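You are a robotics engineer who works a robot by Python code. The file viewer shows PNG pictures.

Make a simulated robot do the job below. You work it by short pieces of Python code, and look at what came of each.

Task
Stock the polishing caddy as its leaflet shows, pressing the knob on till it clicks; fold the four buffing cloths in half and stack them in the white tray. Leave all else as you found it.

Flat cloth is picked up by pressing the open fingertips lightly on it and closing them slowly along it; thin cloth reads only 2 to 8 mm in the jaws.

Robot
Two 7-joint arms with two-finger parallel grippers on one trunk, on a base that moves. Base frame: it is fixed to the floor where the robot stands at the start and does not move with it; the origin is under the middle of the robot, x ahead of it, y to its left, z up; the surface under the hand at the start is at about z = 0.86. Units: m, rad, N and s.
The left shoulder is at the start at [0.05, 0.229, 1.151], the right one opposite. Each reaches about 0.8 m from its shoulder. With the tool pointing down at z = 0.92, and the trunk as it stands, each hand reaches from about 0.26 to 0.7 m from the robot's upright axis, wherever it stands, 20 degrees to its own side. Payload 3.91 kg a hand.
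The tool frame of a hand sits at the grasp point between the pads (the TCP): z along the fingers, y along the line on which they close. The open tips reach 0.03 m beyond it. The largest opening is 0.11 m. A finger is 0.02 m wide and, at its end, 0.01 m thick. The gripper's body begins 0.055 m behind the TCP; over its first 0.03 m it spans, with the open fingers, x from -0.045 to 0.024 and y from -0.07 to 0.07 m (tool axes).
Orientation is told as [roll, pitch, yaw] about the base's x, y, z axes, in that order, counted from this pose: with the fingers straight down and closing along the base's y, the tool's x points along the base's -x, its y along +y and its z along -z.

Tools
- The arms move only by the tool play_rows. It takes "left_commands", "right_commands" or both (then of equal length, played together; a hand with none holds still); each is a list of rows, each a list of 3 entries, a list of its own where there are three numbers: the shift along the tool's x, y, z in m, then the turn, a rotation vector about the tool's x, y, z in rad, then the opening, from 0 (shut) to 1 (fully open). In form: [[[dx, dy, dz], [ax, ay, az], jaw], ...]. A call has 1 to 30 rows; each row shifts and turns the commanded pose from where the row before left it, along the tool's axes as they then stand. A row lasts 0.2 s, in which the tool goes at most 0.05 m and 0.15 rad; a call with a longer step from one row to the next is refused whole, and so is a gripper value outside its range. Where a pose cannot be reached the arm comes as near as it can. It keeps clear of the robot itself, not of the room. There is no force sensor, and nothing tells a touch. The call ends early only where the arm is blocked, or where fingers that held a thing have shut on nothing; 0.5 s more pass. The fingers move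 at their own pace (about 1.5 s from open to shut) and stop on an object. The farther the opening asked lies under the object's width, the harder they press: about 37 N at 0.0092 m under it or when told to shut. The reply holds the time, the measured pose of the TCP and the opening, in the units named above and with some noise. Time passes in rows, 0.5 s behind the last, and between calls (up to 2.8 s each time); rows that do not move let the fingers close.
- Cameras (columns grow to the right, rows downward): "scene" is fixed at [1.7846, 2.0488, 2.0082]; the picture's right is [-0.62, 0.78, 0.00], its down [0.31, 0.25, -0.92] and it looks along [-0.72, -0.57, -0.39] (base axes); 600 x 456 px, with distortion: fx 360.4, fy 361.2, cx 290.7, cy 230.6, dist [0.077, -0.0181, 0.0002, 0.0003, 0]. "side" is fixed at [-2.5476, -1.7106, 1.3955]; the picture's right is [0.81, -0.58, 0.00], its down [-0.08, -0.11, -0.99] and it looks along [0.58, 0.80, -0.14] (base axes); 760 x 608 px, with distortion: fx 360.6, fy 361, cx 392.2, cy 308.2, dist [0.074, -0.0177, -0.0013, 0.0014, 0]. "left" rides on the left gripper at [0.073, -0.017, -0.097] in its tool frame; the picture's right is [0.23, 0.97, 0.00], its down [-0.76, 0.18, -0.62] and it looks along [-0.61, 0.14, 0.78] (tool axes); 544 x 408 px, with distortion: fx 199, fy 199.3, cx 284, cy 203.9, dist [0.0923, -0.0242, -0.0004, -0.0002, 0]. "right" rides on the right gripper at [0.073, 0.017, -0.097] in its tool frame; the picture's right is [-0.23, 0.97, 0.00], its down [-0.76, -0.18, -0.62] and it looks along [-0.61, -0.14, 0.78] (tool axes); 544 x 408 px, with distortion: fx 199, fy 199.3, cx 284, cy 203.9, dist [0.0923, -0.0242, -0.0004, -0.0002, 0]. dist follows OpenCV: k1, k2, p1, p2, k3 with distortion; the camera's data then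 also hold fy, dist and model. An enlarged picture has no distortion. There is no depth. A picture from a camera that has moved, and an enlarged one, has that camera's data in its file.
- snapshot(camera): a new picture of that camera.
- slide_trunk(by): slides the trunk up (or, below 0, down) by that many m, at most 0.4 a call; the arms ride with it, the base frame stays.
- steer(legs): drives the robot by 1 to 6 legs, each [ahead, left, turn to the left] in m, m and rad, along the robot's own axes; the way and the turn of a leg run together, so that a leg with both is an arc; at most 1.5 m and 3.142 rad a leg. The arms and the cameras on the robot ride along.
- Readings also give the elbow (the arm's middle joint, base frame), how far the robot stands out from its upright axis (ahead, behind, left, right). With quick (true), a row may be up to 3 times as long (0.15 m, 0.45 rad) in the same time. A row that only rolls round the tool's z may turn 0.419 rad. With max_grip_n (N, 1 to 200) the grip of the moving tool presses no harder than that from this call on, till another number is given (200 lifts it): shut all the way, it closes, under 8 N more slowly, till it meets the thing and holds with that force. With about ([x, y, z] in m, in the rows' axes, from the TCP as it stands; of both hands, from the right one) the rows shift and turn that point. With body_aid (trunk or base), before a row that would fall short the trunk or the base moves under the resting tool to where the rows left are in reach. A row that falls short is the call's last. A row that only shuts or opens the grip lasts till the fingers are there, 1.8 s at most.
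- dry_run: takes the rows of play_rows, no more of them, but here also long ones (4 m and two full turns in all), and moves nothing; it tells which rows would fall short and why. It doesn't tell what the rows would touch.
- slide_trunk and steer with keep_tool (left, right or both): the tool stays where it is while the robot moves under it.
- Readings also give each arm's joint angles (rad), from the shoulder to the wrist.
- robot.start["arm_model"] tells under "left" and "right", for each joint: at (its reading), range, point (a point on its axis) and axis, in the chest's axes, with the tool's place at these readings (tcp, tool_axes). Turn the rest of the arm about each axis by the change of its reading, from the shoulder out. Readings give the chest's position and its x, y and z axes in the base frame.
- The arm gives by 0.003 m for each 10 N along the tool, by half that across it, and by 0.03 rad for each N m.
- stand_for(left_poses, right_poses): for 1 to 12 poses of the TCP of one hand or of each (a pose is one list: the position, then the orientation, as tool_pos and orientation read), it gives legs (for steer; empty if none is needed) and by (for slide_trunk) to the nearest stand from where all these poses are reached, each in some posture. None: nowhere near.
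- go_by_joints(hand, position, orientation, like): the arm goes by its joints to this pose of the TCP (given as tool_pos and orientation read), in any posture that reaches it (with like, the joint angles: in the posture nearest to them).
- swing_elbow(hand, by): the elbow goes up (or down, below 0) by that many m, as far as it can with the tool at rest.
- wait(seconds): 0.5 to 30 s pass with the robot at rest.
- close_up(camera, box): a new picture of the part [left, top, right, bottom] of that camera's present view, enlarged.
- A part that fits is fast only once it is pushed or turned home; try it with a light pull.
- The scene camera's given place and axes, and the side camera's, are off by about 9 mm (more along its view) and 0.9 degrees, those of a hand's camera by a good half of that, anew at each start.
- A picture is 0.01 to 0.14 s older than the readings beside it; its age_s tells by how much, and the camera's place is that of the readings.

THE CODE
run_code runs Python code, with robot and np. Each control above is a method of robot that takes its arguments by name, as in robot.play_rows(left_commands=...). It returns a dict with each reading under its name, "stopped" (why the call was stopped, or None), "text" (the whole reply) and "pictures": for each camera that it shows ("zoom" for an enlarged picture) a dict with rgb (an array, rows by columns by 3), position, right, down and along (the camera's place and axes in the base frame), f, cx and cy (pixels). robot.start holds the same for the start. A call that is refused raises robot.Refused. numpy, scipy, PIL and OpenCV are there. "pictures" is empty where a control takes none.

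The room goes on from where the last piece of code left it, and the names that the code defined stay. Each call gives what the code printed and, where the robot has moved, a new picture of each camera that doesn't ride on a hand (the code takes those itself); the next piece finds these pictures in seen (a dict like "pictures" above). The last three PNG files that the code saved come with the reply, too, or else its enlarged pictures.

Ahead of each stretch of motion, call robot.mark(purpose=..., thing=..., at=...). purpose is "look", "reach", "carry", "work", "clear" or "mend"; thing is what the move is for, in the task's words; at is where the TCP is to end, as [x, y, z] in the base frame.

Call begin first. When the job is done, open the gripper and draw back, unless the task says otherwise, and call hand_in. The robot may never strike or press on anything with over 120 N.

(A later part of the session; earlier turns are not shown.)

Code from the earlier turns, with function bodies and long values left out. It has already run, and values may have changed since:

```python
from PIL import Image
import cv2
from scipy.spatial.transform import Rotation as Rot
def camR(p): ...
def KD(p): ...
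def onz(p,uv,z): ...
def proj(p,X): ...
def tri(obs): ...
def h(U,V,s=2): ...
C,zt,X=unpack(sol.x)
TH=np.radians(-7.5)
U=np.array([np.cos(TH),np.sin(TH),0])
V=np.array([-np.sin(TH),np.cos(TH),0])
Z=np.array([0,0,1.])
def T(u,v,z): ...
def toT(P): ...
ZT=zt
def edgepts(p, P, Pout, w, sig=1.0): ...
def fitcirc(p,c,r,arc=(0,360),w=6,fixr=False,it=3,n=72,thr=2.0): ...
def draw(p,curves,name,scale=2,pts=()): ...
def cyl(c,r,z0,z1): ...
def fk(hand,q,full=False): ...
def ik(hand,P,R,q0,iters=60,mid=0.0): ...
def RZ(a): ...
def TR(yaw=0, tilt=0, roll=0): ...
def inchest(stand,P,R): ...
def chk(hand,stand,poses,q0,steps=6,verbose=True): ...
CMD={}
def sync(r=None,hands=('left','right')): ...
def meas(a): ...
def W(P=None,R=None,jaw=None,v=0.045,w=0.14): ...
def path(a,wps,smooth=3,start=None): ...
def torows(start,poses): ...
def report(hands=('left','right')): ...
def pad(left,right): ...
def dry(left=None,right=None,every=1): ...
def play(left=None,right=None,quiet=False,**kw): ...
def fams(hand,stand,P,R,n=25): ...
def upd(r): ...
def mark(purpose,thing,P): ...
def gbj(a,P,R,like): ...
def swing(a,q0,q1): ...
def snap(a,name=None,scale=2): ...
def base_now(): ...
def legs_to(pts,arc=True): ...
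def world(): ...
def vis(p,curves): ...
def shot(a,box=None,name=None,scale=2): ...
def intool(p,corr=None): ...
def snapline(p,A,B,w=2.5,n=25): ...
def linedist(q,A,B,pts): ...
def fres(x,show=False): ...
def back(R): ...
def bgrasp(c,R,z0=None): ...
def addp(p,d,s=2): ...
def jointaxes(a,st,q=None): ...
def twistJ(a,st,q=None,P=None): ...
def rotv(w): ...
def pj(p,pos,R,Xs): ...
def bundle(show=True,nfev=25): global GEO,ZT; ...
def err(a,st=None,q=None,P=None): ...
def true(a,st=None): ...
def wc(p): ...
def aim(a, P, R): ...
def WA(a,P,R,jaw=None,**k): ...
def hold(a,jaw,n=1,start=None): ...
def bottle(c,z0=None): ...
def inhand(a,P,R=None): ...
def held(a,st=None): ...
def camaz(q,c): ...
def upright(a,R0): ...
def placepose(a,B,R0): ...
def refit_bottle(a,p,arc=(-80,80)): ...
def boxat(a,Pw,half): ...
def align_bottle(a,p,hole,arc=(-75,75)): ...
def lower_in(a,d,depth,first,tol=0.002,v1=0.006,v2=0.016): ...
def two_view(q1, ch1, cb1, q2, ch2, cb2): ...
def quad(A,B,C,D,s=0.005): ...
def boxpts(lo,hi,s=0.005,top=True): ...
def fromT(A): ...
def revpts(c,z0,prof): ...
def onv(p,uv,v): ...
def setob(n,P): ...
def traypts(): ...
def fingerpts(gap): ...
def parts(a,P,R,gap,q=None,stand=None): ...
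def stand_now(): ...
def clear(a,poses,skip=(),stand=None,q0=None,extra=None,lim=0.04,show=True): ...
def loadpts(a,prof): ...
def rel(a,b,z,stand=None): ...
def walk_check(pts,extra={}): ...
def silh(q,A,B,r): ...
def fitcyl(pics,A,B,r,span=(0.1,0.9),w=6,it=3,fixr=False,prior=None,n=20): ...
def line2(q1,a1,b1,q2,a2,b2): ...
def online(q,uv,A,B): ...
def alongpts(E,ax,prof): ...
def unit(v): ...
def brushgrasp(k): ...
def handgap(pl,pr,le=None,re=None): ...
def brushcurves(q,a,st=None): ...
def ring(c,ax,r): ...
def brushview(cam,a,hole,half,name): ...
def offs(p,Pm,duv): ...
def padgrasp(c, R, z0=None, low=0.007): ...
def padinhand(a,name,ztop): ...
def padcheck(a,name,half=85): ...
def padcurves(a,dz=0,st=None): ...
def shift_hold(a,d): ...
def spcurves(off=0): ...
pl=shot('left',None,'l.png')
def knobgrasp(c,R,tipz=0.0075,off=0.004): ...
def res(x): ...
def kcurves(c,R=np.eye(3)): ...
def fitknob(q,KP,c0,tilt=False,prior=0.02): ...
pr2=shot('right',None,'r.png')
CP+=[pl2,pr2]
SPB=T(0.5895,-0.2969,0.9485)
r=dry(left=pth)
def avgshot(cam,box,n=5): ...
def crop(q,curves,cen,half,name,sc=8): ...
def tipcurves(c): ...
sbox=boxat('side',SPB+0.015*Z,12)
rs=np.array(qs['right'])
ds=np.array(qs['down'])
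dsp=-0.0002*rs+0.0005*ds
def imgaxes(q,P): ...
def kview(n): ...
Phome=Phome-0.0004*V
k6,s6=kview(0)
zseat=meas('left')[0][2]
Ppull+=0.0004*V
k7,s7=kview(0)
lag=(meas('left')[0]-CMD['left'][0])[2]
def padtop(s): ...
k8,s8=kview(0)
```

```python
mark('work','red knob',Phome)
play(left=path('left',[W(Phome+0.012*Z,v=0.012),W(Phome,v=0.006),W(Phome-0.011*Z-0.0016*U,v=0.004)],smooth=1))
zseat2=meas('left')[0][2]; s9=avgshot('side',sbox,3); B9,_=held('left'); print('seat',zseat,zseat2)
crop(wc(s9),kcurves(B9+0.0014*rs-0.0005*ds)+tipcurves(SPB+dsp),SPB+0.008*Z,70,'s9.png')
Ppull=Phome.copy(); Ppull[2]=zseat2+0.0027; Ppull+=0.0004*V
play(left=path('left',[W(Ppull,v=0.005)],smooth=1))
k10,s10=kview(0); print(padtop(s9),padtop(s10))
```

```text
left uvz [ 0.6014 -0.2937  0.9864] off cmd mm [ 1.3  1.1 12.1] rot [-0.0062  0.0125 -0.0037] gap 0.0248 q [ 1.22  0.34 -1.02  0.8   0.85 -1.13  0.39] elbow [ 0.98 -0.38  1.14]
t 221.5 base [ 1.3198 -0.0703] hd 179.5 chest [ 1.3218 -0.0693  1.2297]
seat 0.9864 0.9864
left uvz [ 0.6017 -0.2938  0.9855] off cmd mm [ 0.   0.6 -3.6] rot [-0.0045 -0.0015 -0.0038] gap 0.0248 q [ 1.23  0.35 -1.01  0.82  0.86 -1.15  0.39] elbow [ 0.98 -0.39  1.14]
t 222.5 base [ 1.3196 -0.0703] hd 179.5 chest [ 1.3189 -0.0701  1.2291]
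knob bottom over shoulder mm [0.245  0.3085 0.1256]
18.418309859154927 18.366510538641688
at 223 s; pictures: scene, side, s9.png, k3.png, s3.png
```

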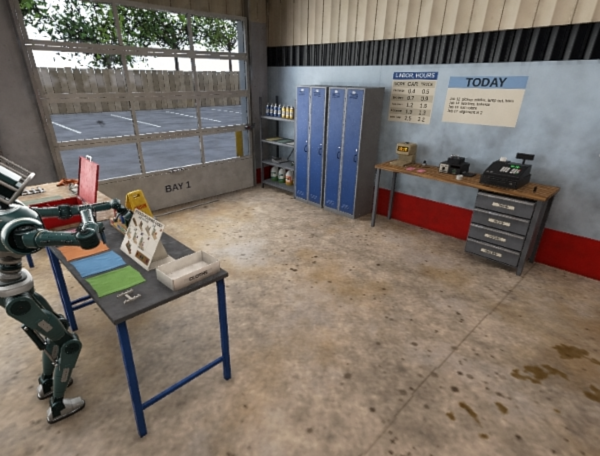

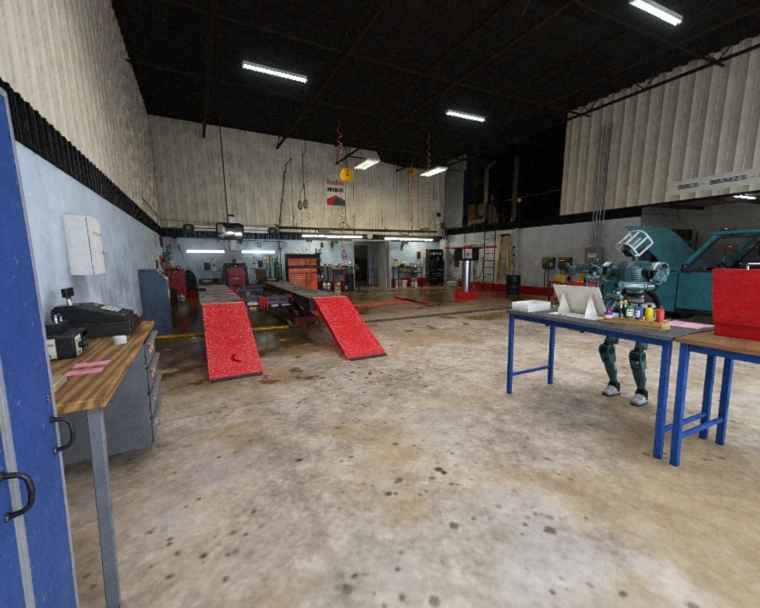

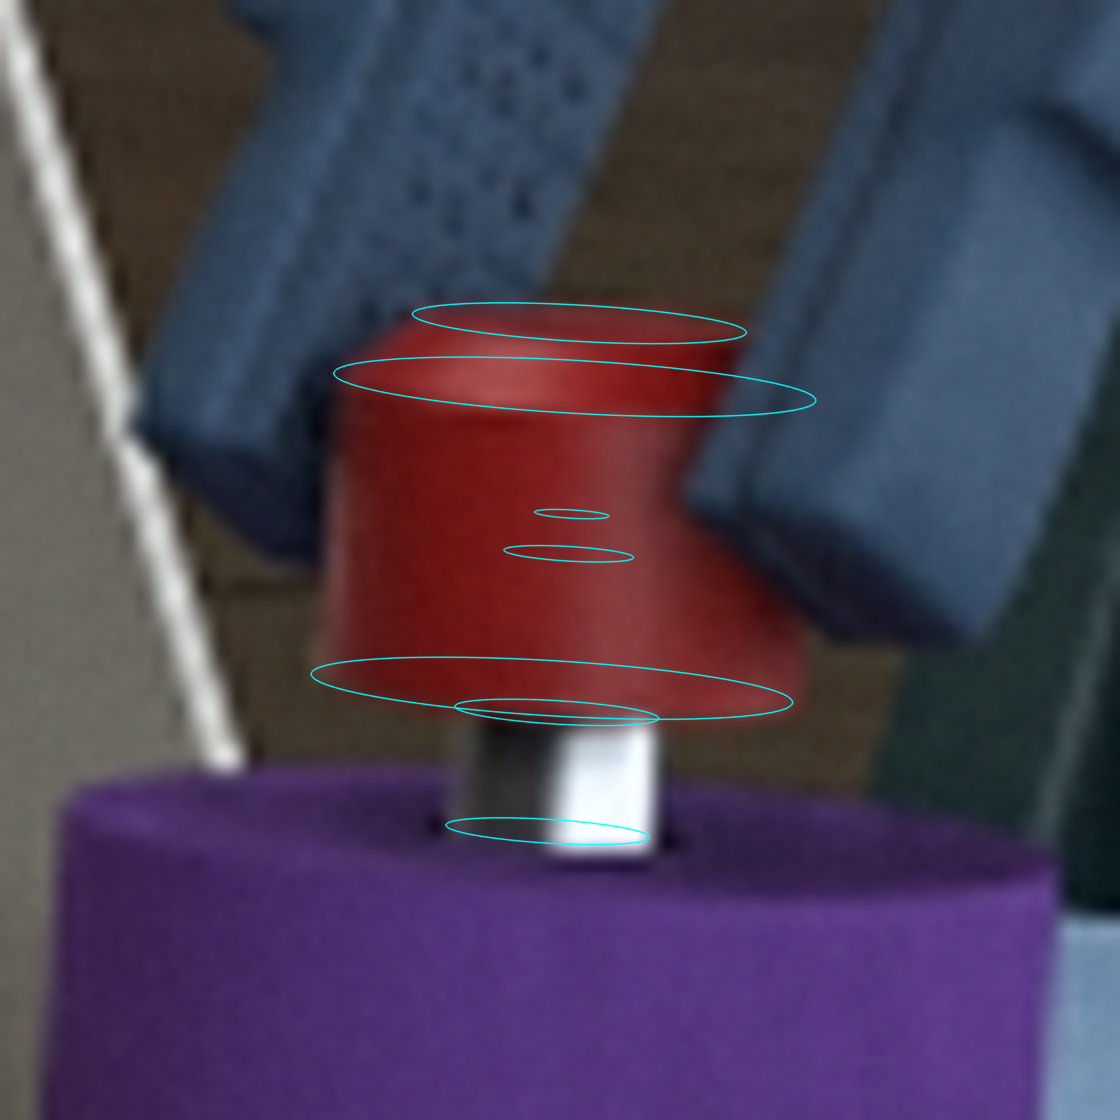

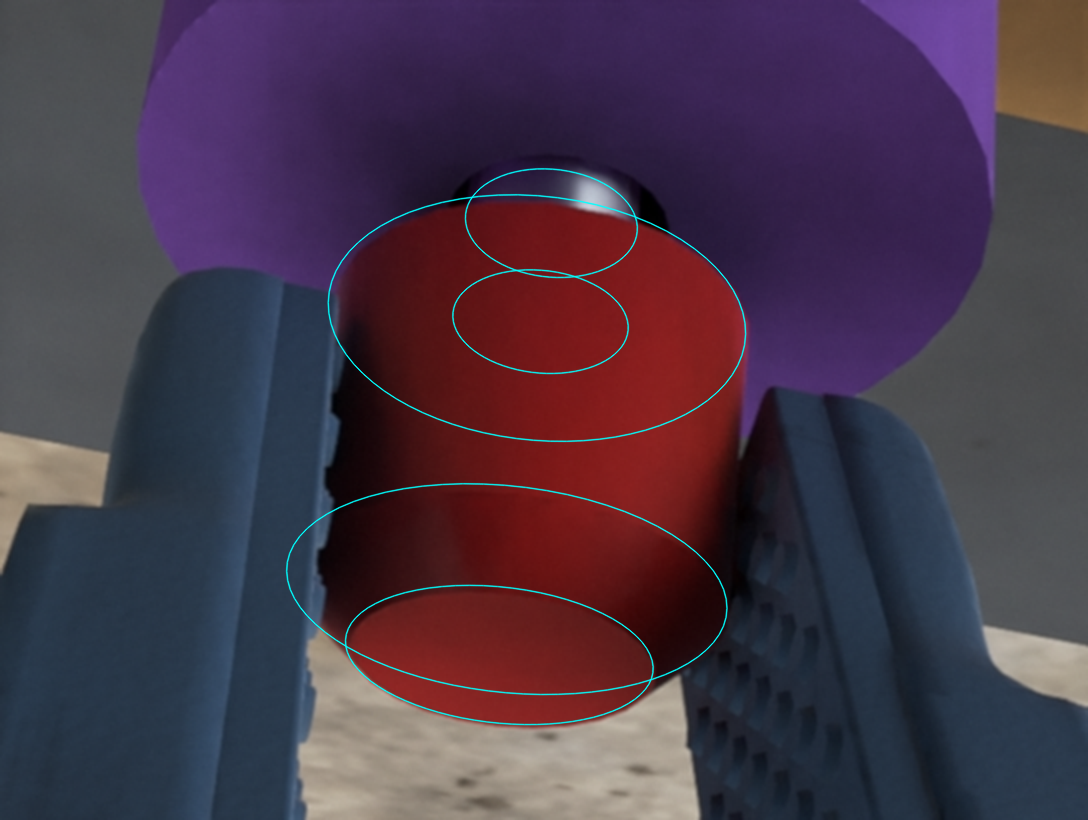

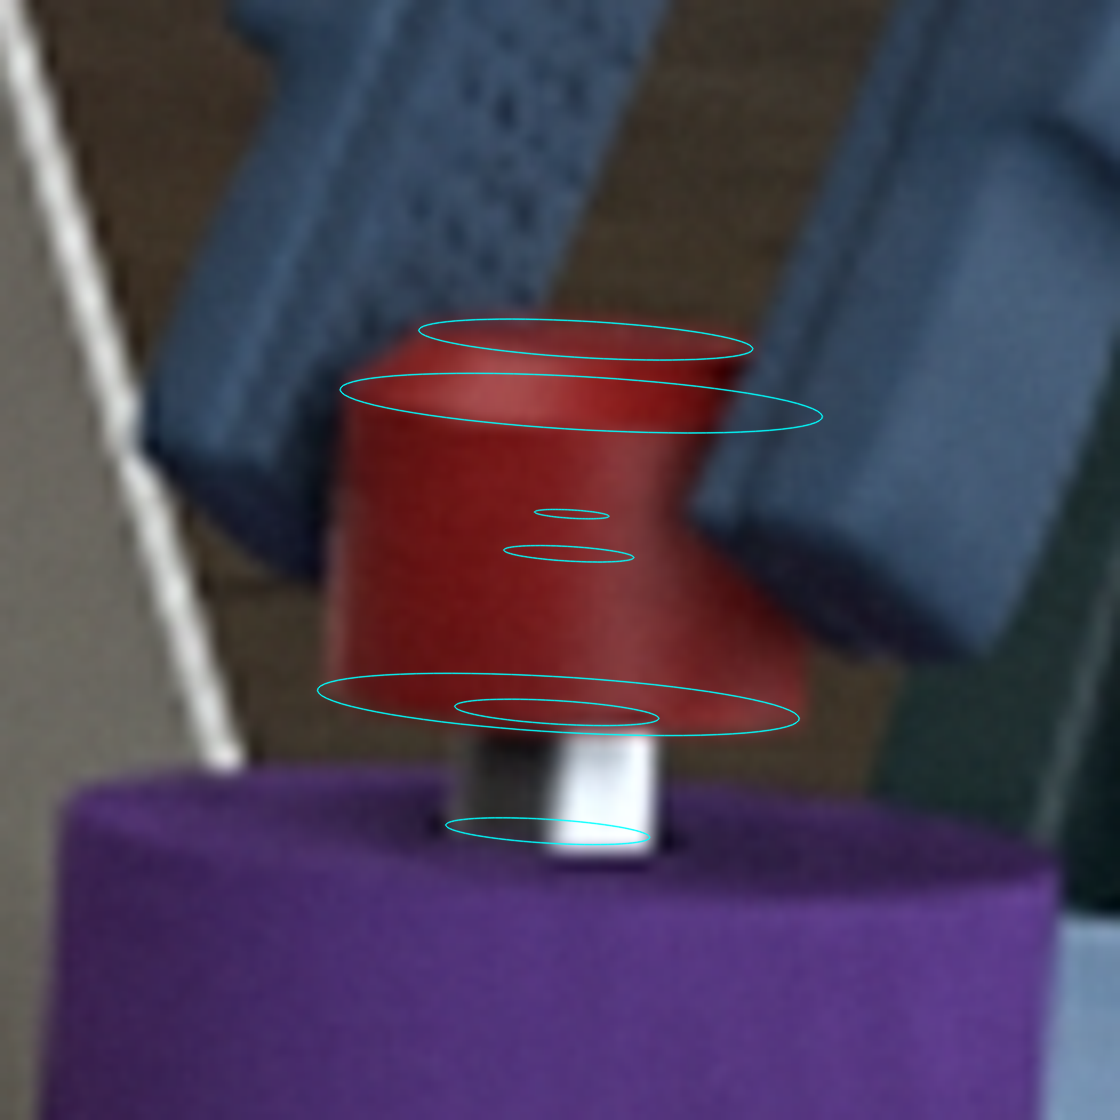

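```python
def orthoT(q,u0,u1,v0,v1,z,res=0.001):
    us=np.arange(u0,u1,res); vs=np.arange(v0,v1,res)   # rows: u (down), columns: v (right)  = view from the far side
    UU,VV=np.meshgrid(us,vs,indexing='ij'); P=UU.ravel()[:,None]*U+VV.ravel()[:,None]*V+z*Z
    c=(P-np.array(q['position']))@camR(q); K,D=KD(q)
    a=c[:,0]/c[:,2];b=c[:,1]/c[:,2];r2=a*a+b*b; k=1+D[0]*r2+D[1]*r2*r2
    x=K[0,0]*(a*k+2*D[2]*a*b+D[3]*(r2+2*a*a))+K[0,2]; y=K[1,1]*(b*k+D[2]*(r2+2*b*b)+2*D[3]*a*b)+K[1,2]
    x[(c[:,2]<=0)|(r2>3.2)]=-10
    return np.ascontiguousarray(cv2.remap(np.clip(np.asarray(q['rgb']),0,255).astype(np.uint8),x.reshape(UU.shape).astype(np.float32),y.reshape(UU.shape).astype(np.float32),cv2.INTER_CUBIC))
def gridT(im,u0,v0,res,step=0.05):
    ov=im.copy(); H,Wd=im.shape[:2]
    for u in np.arange(np.ceil(u0/step)*step,u0+H*res,step):
        r=int(round((u-u0)/res)); cv2.line(ov,(0,r),(Wd,r),(255,255,255),1)
    for v in np.arange(np.ceil(v0/step)*step,v0+Wd*res,step):
        c=int(round((v-v0)/res)); cv2.line(ov,(c,0),(c,H),(255,255,255),1)
    im=cv2.addWeighted(im,0.75,ov,0.25,0)
    for u in np.arange(np.ceil(u0/step)*step,u0+H*res,step): cv2.putText(im,'%.2f'%u,(2,int((u-u0)/res)-2),0,0.4,(255,255,0),1)
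    for v in np.arange(np.ceil(v0/step)*step,v0+Wd*res,step): cv2.putText(im,'%.2f'%v,(int((v-v0)/res)+2,12),0,0.4,(255,255,0),1)
    return im
print(np.allclose(T(1,2,3),U+2*V+3*Z))
for k in X:
    if k[:3] in('gr_','bl_','or_') or k.startswith('pink'): print(k,toT(X[k]))
ims=[gridT(orthoT(wc(p_),0.76,1.12,-0.82,0.42,ZT+0.003),0.76,-0.82,0.001) for p_ in (pl,pr2,CP[2])]
Image.fromarray(np.vstack(ims)).save('o.png')
```

```text
True
bl_lf [1.0666 0.0406 0.865 ]
bl_ln [0.8154 0.0499 0.865 ]
bl_rf [ 1.0607 -0.2075  0.8647]
bl_rn [ 0.8101 -0.1994  0.865 ]
gr_rf [1.0626 0.0785 0.865 ]
gr_rn [0.8128 0.0878 0.8658]
or_lf [ 1.0655 -0.242   0.8652]
or_ln [ 0.8141 -0.2342  0.8654]
or_rf [ 1.0603 -0.4911  0.8657]
or_rn [ 0.8078 -0.4832  0.8647]
pink_lf [ 1.0639 -0.5266  0.865 ]
pink_ln [ 0.813  -0.5186  0.8639]
pink_rf [ 1.0585 -0.776   0.865 ]
pink_rn [ 0.8071 -0.7683  0.8648]
gr_lf [1.0694 0.3279 0.8652]
gr_ln [0.8161 0.3356 0.8657]
at 223 s; pictures: o.png
```

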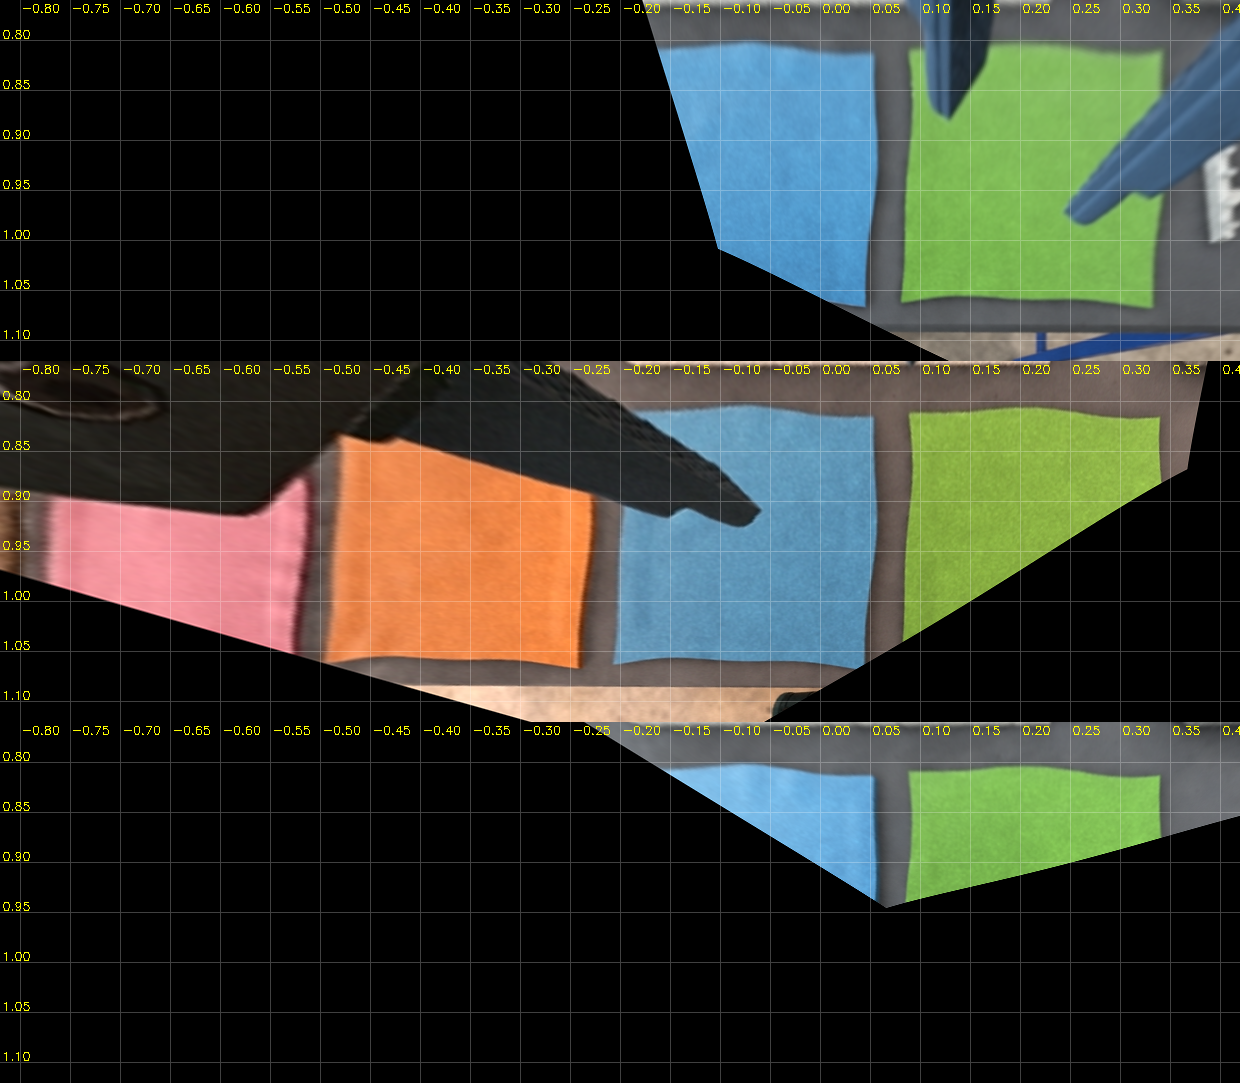

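```python
CL={'blue':'bl_','green':'gr_','orange':'or_','pink':'pink_'}
HS=0.08
def midline(n):
    p=CL[n]; a=(X[p+'rn']+X[p+'rf'])/2; b=(X[p+'ln']+X[p+'lf'])/2; e=toT(b-a); c=(a+b)/2-0.002*U; c[2]=0
    return c,np.degrees(np.arctan2(e[1],e[0]))-90
def pair(c,hd,tipz,tilt=0,hs=HS):
    # both hands on a fold line through c; hd = the way the pair faces (table frame); tilt leans the fingers ahead
    Rb=RZ(TH+np.radians(hd)); Rt=Rb@Rot.from_euler('y',-np.radians(tilt)).as_matrix()@Rb.T; out={}
    for a,s in (('left',1),('right',-1)):
        R=Rt@TR(hd-90*s,0); tip=np.array([c[0],c[1],tipz])+s*hs*Rb[:,1]; out[a]=(tip-0.03*R[:,2],R)
    return out
def eqlen(pa,pb):
    # stretch the shorter path so that both hands arrive together
    def rs(p,n,start):
        Ps=np.array([start[0]]+[x[0] for x in p]); Rs=Rot.from_matrix([start[1]]+[x[1] for x in p]); from scipy.spatial.transform import Slerp
        t=np.arange(len(Ps)); sl=Slerp(t,Rs); ts=np.linspace(0,len(p),n+1)[1:]
        return [(np.array([np.interp(s,t,Ps[:,i]) for i in range(3)]),sl(s).as_matrix(),p[min(int(np.ceil(s-1e-9))-1,len(p)-1)][2]) for s in ts]
    n=max(len(pa),len(pb)); return rs(pa,n,CMD['left']),rs(pb,n,CMD['right'])
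cb,yb=midline('blue'); print(toT(cb),yb)
hv=pair(cb,180+yb,ZT+0.06)
JO=0.55
P0,R0,_=CMD['left']; Pm=meas('left')[0].copy(); Pm[:2]=P0[:2]
rel_=[(Pm,R0,0.0),(Pm,R0,0.42)]
pL=path('left',[W(Pm-0.035*R0[:,2]+0.005*Z,v=0.03),W(T(0.74,-0.29,1.04)),W(T(0.86,-0.23,1.02),TR(125,10),JO),WA('left',*hv['left'],JO,v=0.04)],start=rel_[-1])
pR=path('right',[WA('right',*hv['right'],JO,v=0.02,w=0.09)])
pR=hold('right',CMD['right'][2],len(pL)-len(pR))+pR
print(len(pL),len(pR)); clear('left',pL); clear('right',pR); handgap(pL,pR); r=dry(left=rel_+pL,right=hold('right',CMD['right'][2],2)+pR)
```

```text
[ 0.9362 -0.0791  0.    ] -1.2793761299020474
20 20
left ik err 0.0000 margin 0.45 q [ 1.32  0.59 -1.58  1.97  1.33 -1.52 -0.19] | fingers-caddy 19mm@0, fingers-purple 19mm@0, body-brush2 23mm@0, body-leaflet 32mm@2
right ik err 0.0000 margin 0.25 q [ 1.48  0.5  -1.76  1.94  1.41 -1.38 -0.09] | 
hands apart (np.float64(0.06976733399772488), 19, 'body', 'body')
DRY 22 every row is in reach
at 223 s; pictures: scene, side
```

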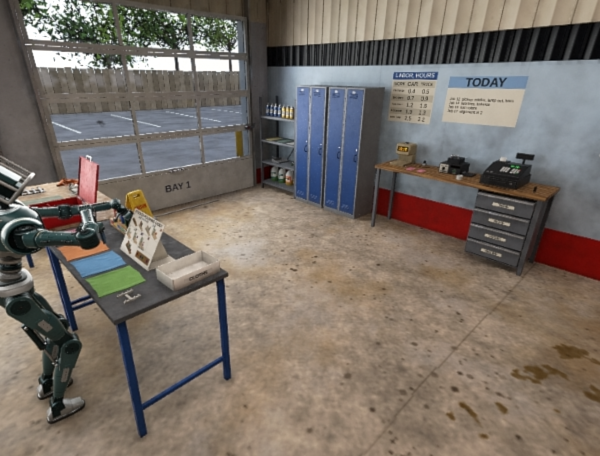

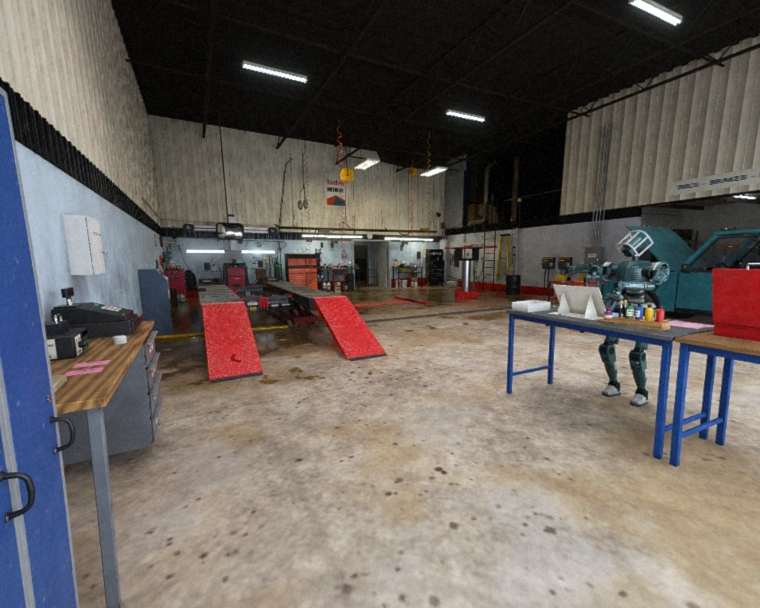

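```python
Pc=T(0.72,-0.293,1.04)
p1=rel_+path('left',[W(Pm-0.035*R0[:,2]+0.005*Z,v=0.03),W(Pc)],start=rel_[-1],smooth=2)
mark('clear','red knob',Pc); play(left=p1,quiet=True)
kd=shot('left',boxat('left',SPB,70),'k3.png')
pL=path('left',[W(T(0.86,-0.23,1.02),TR(125,10),JO),WA('left',*hv['left'],JO,v=0.04)])
pR=path('right',[WA('right',*hv['right'],JO,v=0.02,w=0.09)])
pL,pR=eqlen(pL,pR); clear('left',pL); handgap(pL,pR)
mark('reach','blue buffing cloth',pair(cb,180+yb,ZT+0.003)['right'][0]); play(pL,pR)
b1=shot('left',None,'l.png'); b2=shot('right',None,'r.png')
```

```text
left ik err 0.0000 margin 0.45 q [ 1.3   0.59 -1.56  1.97  1.32 -1.53 -0.2 ] | 
hands apart (np.float64(0.06975643188523338), 14, 'body', 'body')
left uvz [ 0.9369 -0.1586  0.9517] off cmd mm [ 0.1  0.3 -0.2] rot [-0.0016  0.006  -0.0025] gap 0.0607 q [ 1.08  0.56 -1.3   1.97  1.19 -1.72 -0.26] elbow [ 1.02 -0.44  1.1 ]
right uvz [0.9392 0.0017 0.9502] off cmd mm [ 0.3  1.5 -0.4] rot [-0.0039  0.0015  0.001 ] gap 0.0608 q [ 1.37  0.52 -1.64  1.94  1.35 -1.47 -0.11] elbow [1.   0.3  1.17]
t 228.0 base [ 1.3197 -0.0704] hd 179.5 chest [ 1.3192 -0.0699  1.2285]
at 228 s; pictures: scene, side, k3.png, l.png, r.png
```

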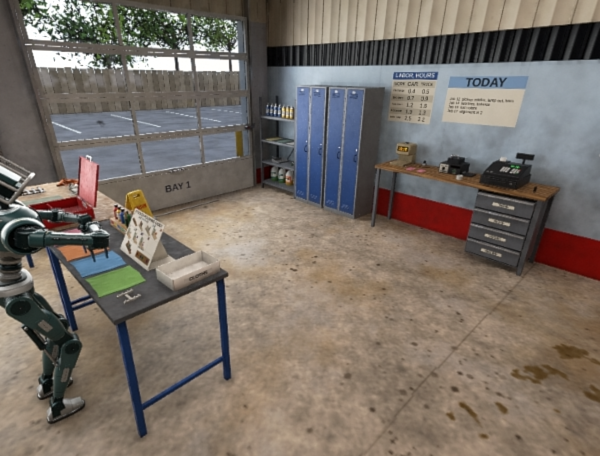

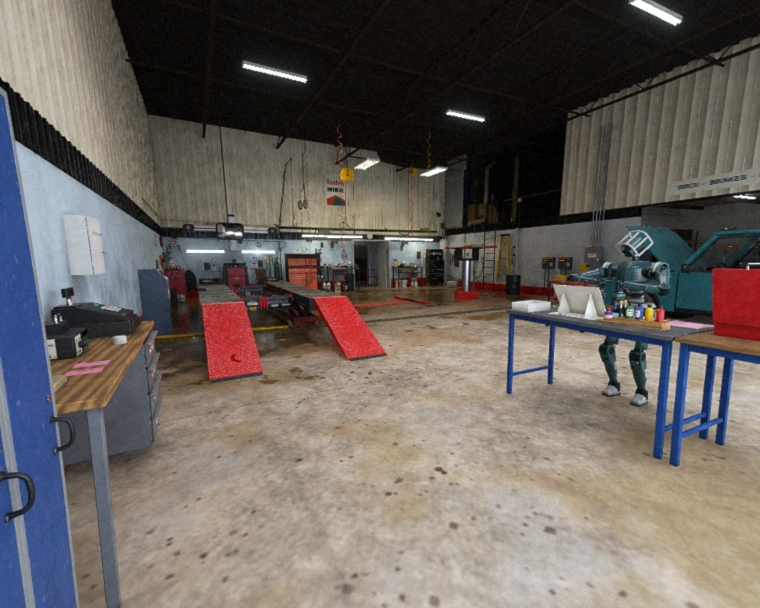

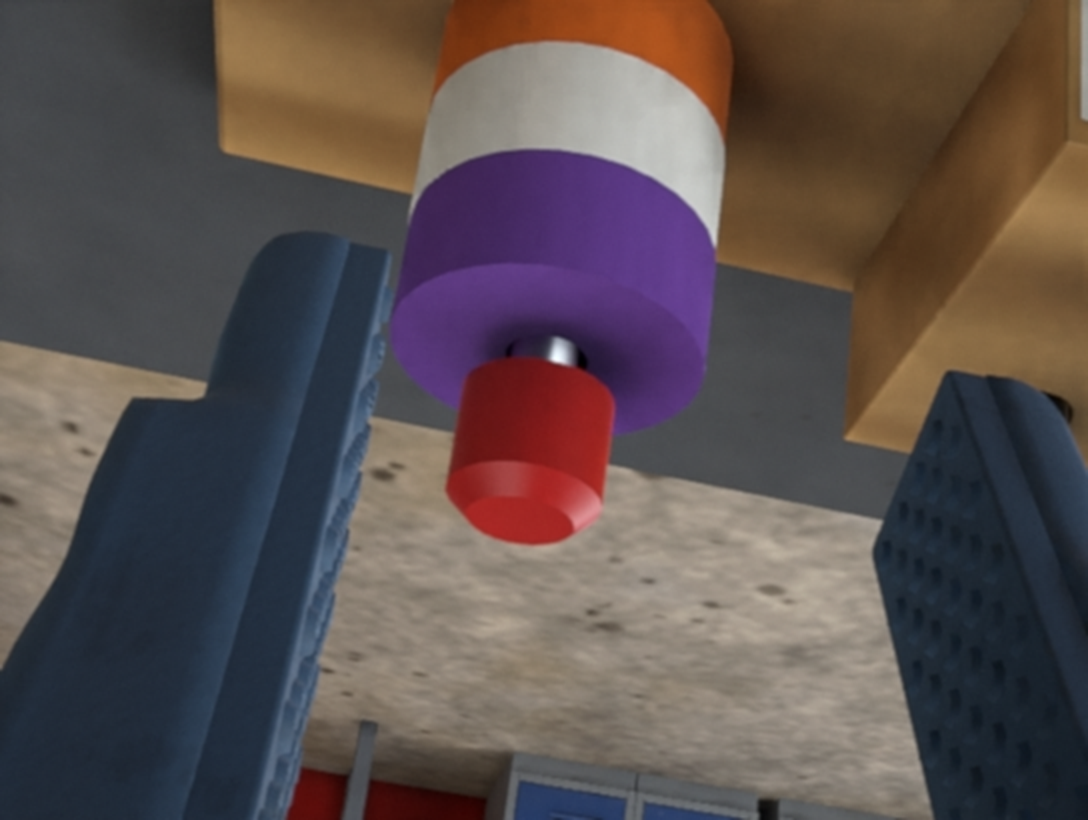

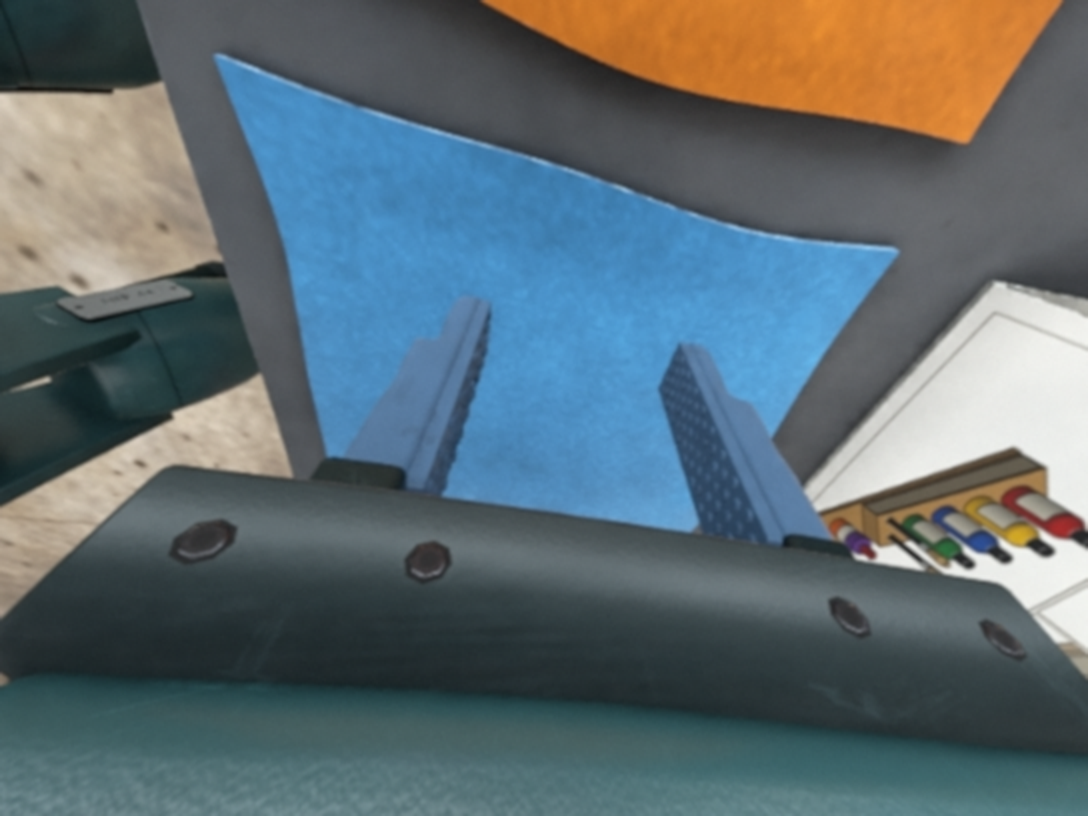

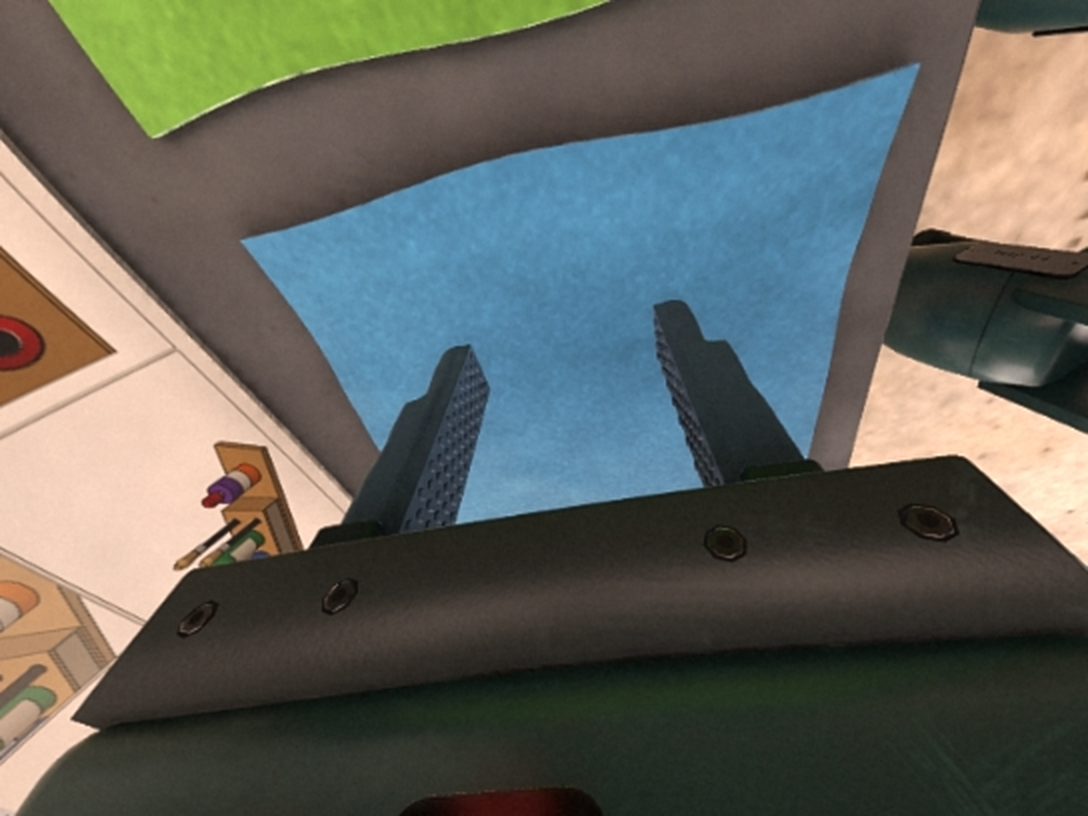

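```python
q1,q2=wc(b1),wc(b2)
obs={'bl_rf':[(q1,h(215,53)),(wc(pr2),h(948,230))],'bl_rn':[(q1,h(899,248))],'bl_ln':[(q2,h(241,240)),(wc(pr2),h(513,326)),(wc(pl),h(759,363))],'bl_lf':[(q2,h(920,63)),(wc(pl),h(733,37))]}
for k,o in obs.items():
    print(k,toT(X[k]),'on z',toT(onz(*o[0],ZT+0.005)),(toT(tri(o)[0]),np.round(tri(o)[1],4)) if len(o)>1 else '')
z=shot('left',[380,90,480,165],'z1.png')
ims=[gridT(orthoT(p_,0.78,1.10,-0.26,0.10,ZT+0.005,0.0005),0.78,-0.26,0.0005) for p_ in (q1,q2)]
Image.fromarray(np.hstack(ims)).save('o.png')
for a in ('left','right'): print(a,toT(true(a)[0]),toT(true(a)[1][:,1]))
```

```text
bl_rf [ 1.0607 -0.2075  0.8647] on z [ 1.06   -0.2053  0.865 ] (array([ 1.0615, -0.2057,  0.8648]), array([0.0012, 0.0012]))
bl_rn [ 0.8101 -0.1994  0.865 ] on z [ 0.8097 -0.1974  0.865 ] 
bl_ln [0.8154 0.0499 0.865 ] on z [0.8157 0.0528 0.865 ] (array([0.8176, 0.0537, 0.8674]), array([0.0006, 0.0005, 0.0003]))
bl_lf [1.0666 0.0406 0.865 ] on z [1.067  0.0441 0.865 ] (array([1.0664, 0.0447, 0.8659]), array([0.0005, 0.0005]))
left [ 0.9347 -0.1587  0.9498] [-0.9997  0.0238  0.0052]
right [0.9383 0.0022 0.9496] [ 0.9998 -0.0211 -0.0012]
at 228 s; pictures: z1.png, o.png
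```

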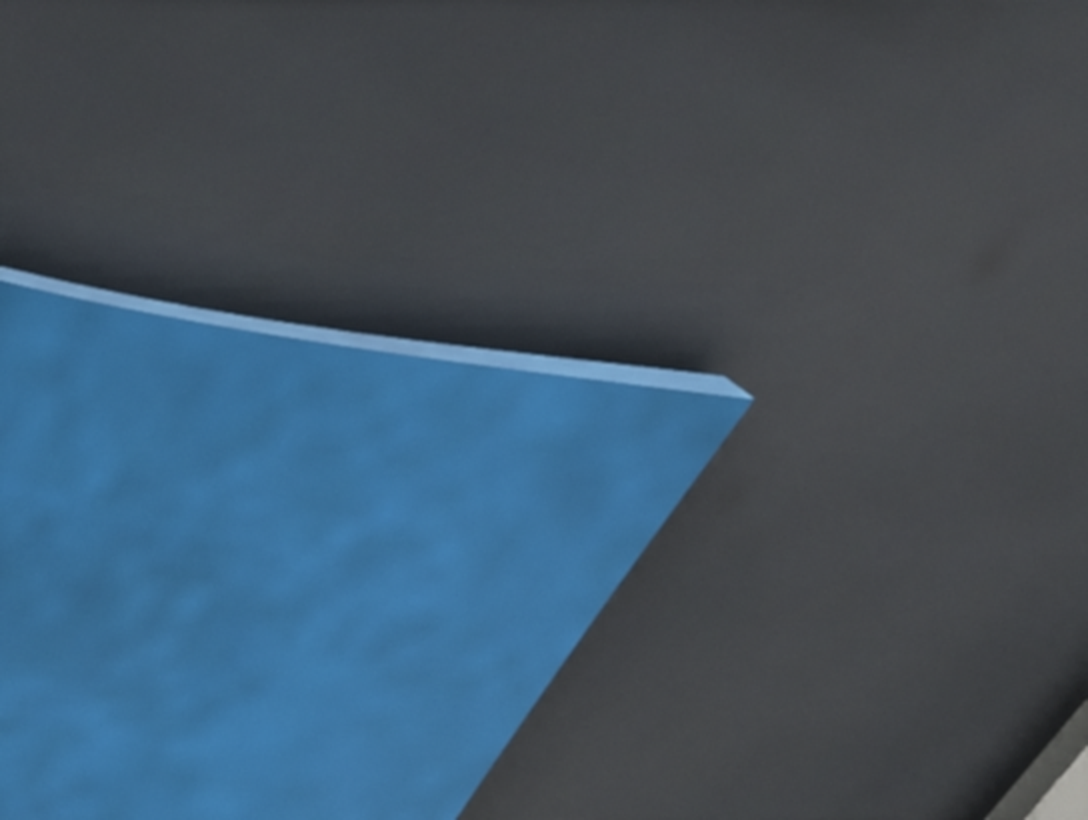

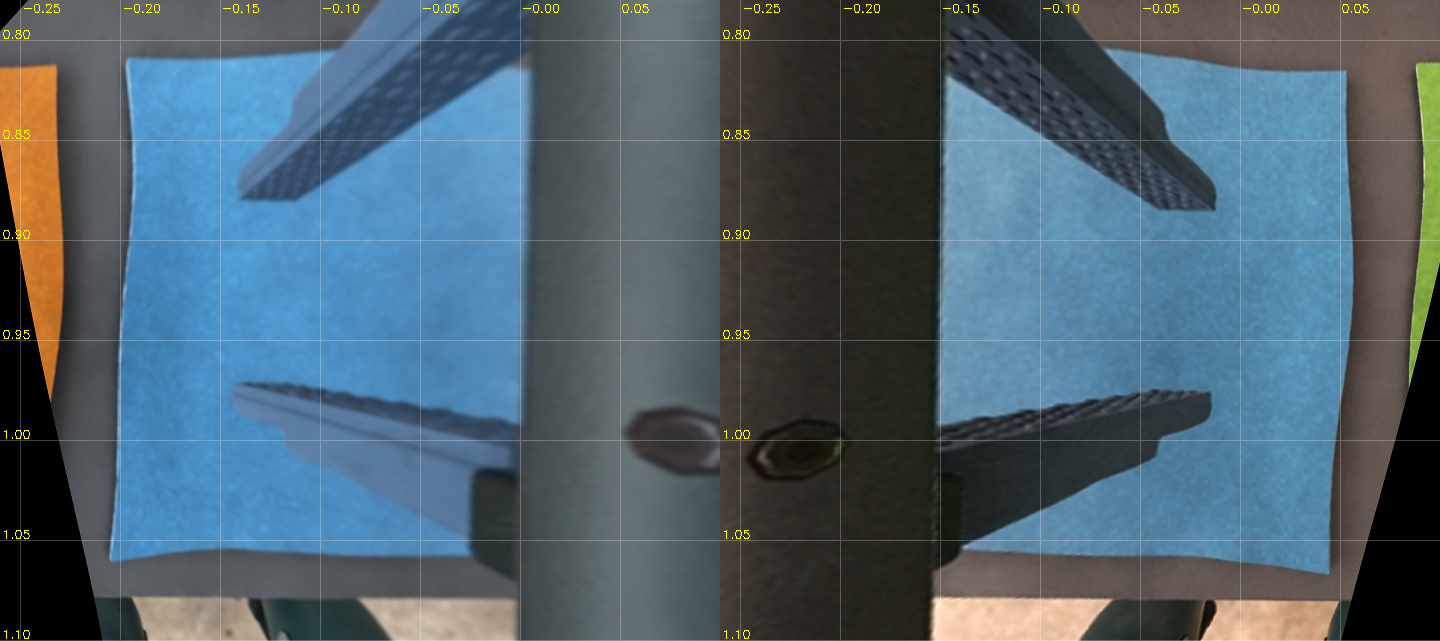

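```python
def both(poses,jaw=None,**k): return [WA(a,*poses[a],jaw,**k) for a in ('left','right')]
def play2(wl,wr,smooth=2,**kw):
    pL,pR=eqlen(path('left',wl,smooth=smooth),path('right',wr,smooth=smooth)); return play(pL,pR,**kw)
cb=cb+0.002*V-0.0005*U
A_=both(pair(cb,180+yb,ZT+0.012),v=0.025); B_=both(pair(cb,180+yb,ZT+0.0028),v=0.006)
play2([A_[0],B_[0]],[A_[1],B_[1]])
for a in ('left','right'): print(a,'tip over table mm',(true(a)[0][2]-0.03-ZT)*1000)
def tipshot(a,name,half=90):
    P,R=true(a); return shot(a,boxat(a,P+0.02*R[:,2],half),name)
t1=tipshot('left','l.png'); t2=tipshot('right','r.png')
```

```text
left uvz [ 0.9363 -0.1567  0.8957] off cmd mm [ 0.3 -0.   0.9] rot [-0.0015  0.0061  0.0012] gap 0.0607 q [ 0.99  0.55 -1.37  1.9   1.08 -1.61 -0.3 ] elbow [ 1.03 -0.44  1.08]
right uvz [0.9387 0.0035 0.8941] off cmd mm [0.2 1.3 0.7] rot [-0.0029  0.0018 -0.    ] gap 0.0608 q [ 1.27  0.5  -1.7   1.87  1.24 -1.39 -0.14] elbow [1.   0.29 1.14]
t 229.3 base [ 1.3197 -0.0703] hd 179.5 chest [ 1.3197 -0.0699  1.2287]
left tip over table mm 3.633837785821492
right tip over table mm 3.5092763602712074
at 229 s; pictures: scene, side, l.png, r.png
```

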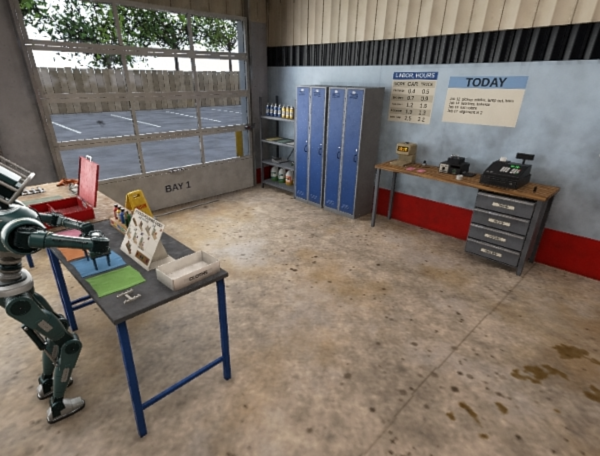

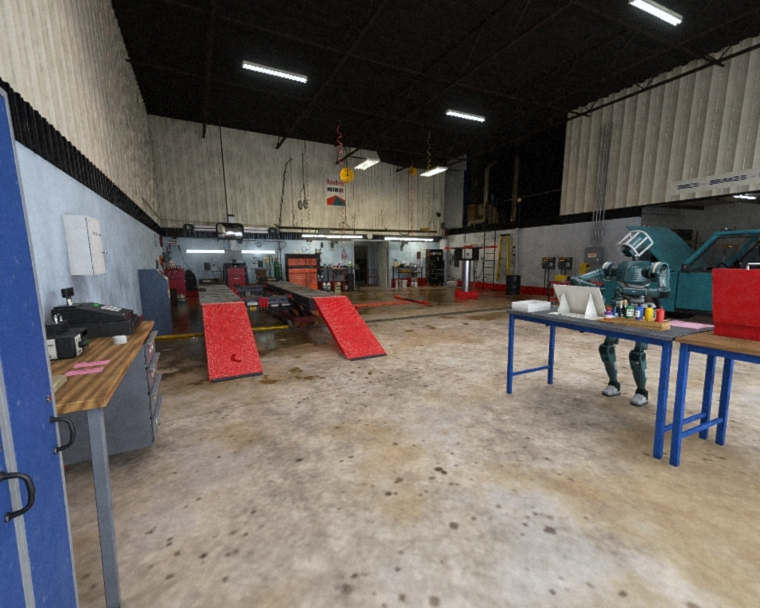

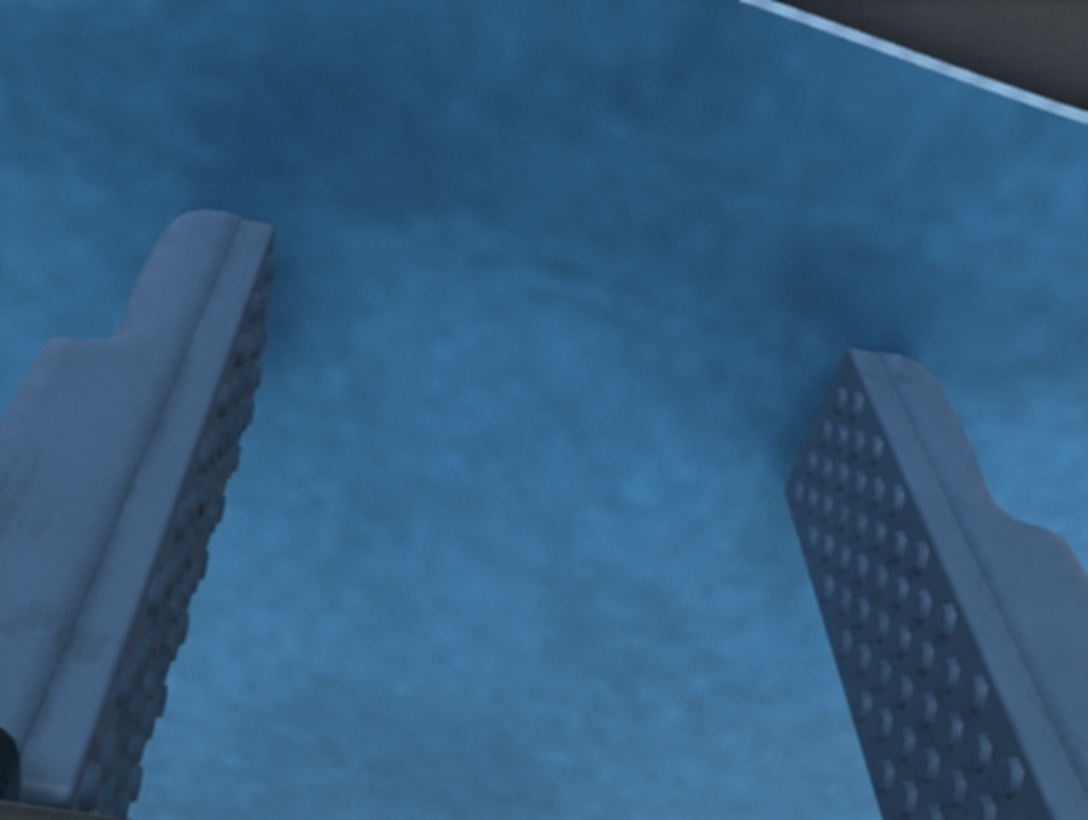

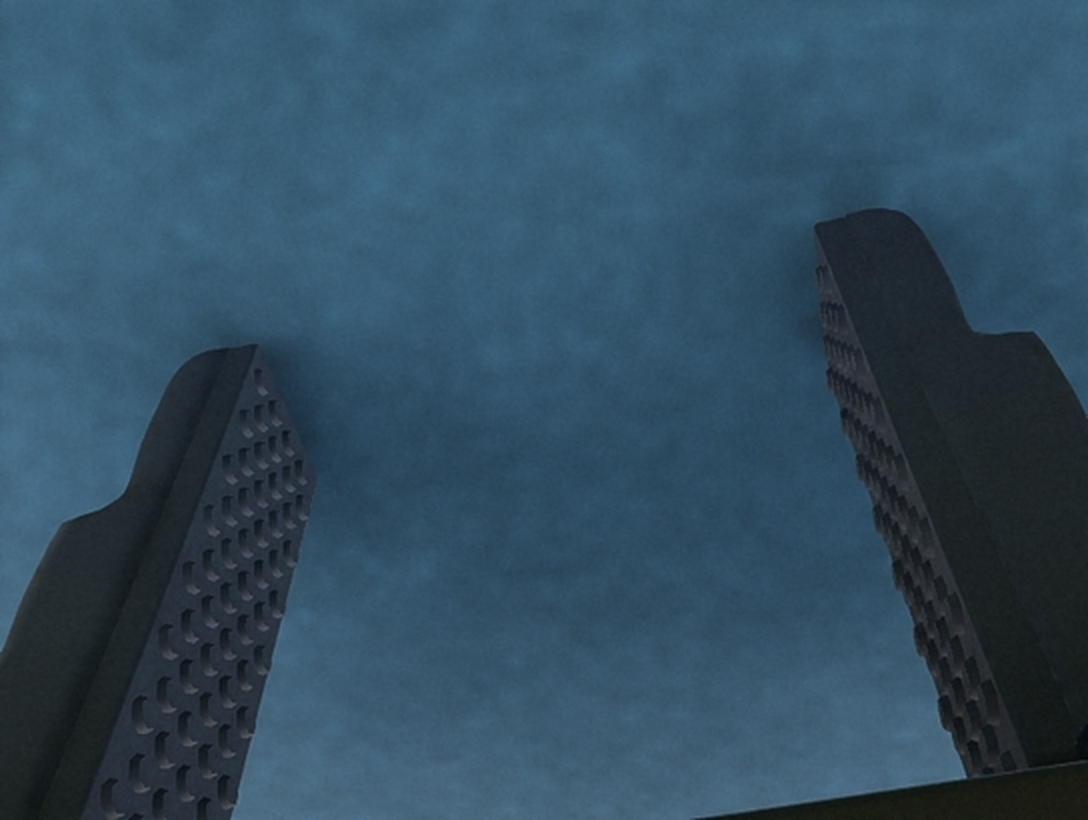

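```python
def closing(js,dz=0):
    return [[(CMD[a][0]-dz*Z,CMD[a][1],j) for j in js] for a in ('left','right')]
mark('work','blue buffing cloth',CMD['right'][0])
pL,pR=closing([0.55,0.49,0.43,0.37,0.31],0.0006); play(pL,pR)
t1=shot('left',None,'l.png'); t2=shot('right',None,'r.png')
sc=shot('scene',boxat('scene',cb+0.88*Z,45),'sc.png')
```

```text
left uvz [ 0.9361 -0.1565  0.8953] off cmd mm [0.2 0.1 1.1] rot [0.0005 0.005  0.0022] gap 0.0345 q [ 0.99  0.55 -1.37  1.9   1.08 -1.61 -0.3 ] elbow [ 1.03 -0.44  1.08]
right uvz [0.9385 0.003  0.8938] off cmd mm [0.  0.9 1. ] rot [ 0.001  -0.0023  0.003 ] gap 0.0341 q [ 1.27  0.5  -1.7   1.86  1.24 -1.39 -0.14] elbow [1.   0.29 1.14]
t 231.2 base [ 1.3197 -0.0704] hd 179.5 chest [ 1.3199 -0.0699  1.2283]
at 231 s; pictures: scene, side, l.png, r.png, sc.png
```

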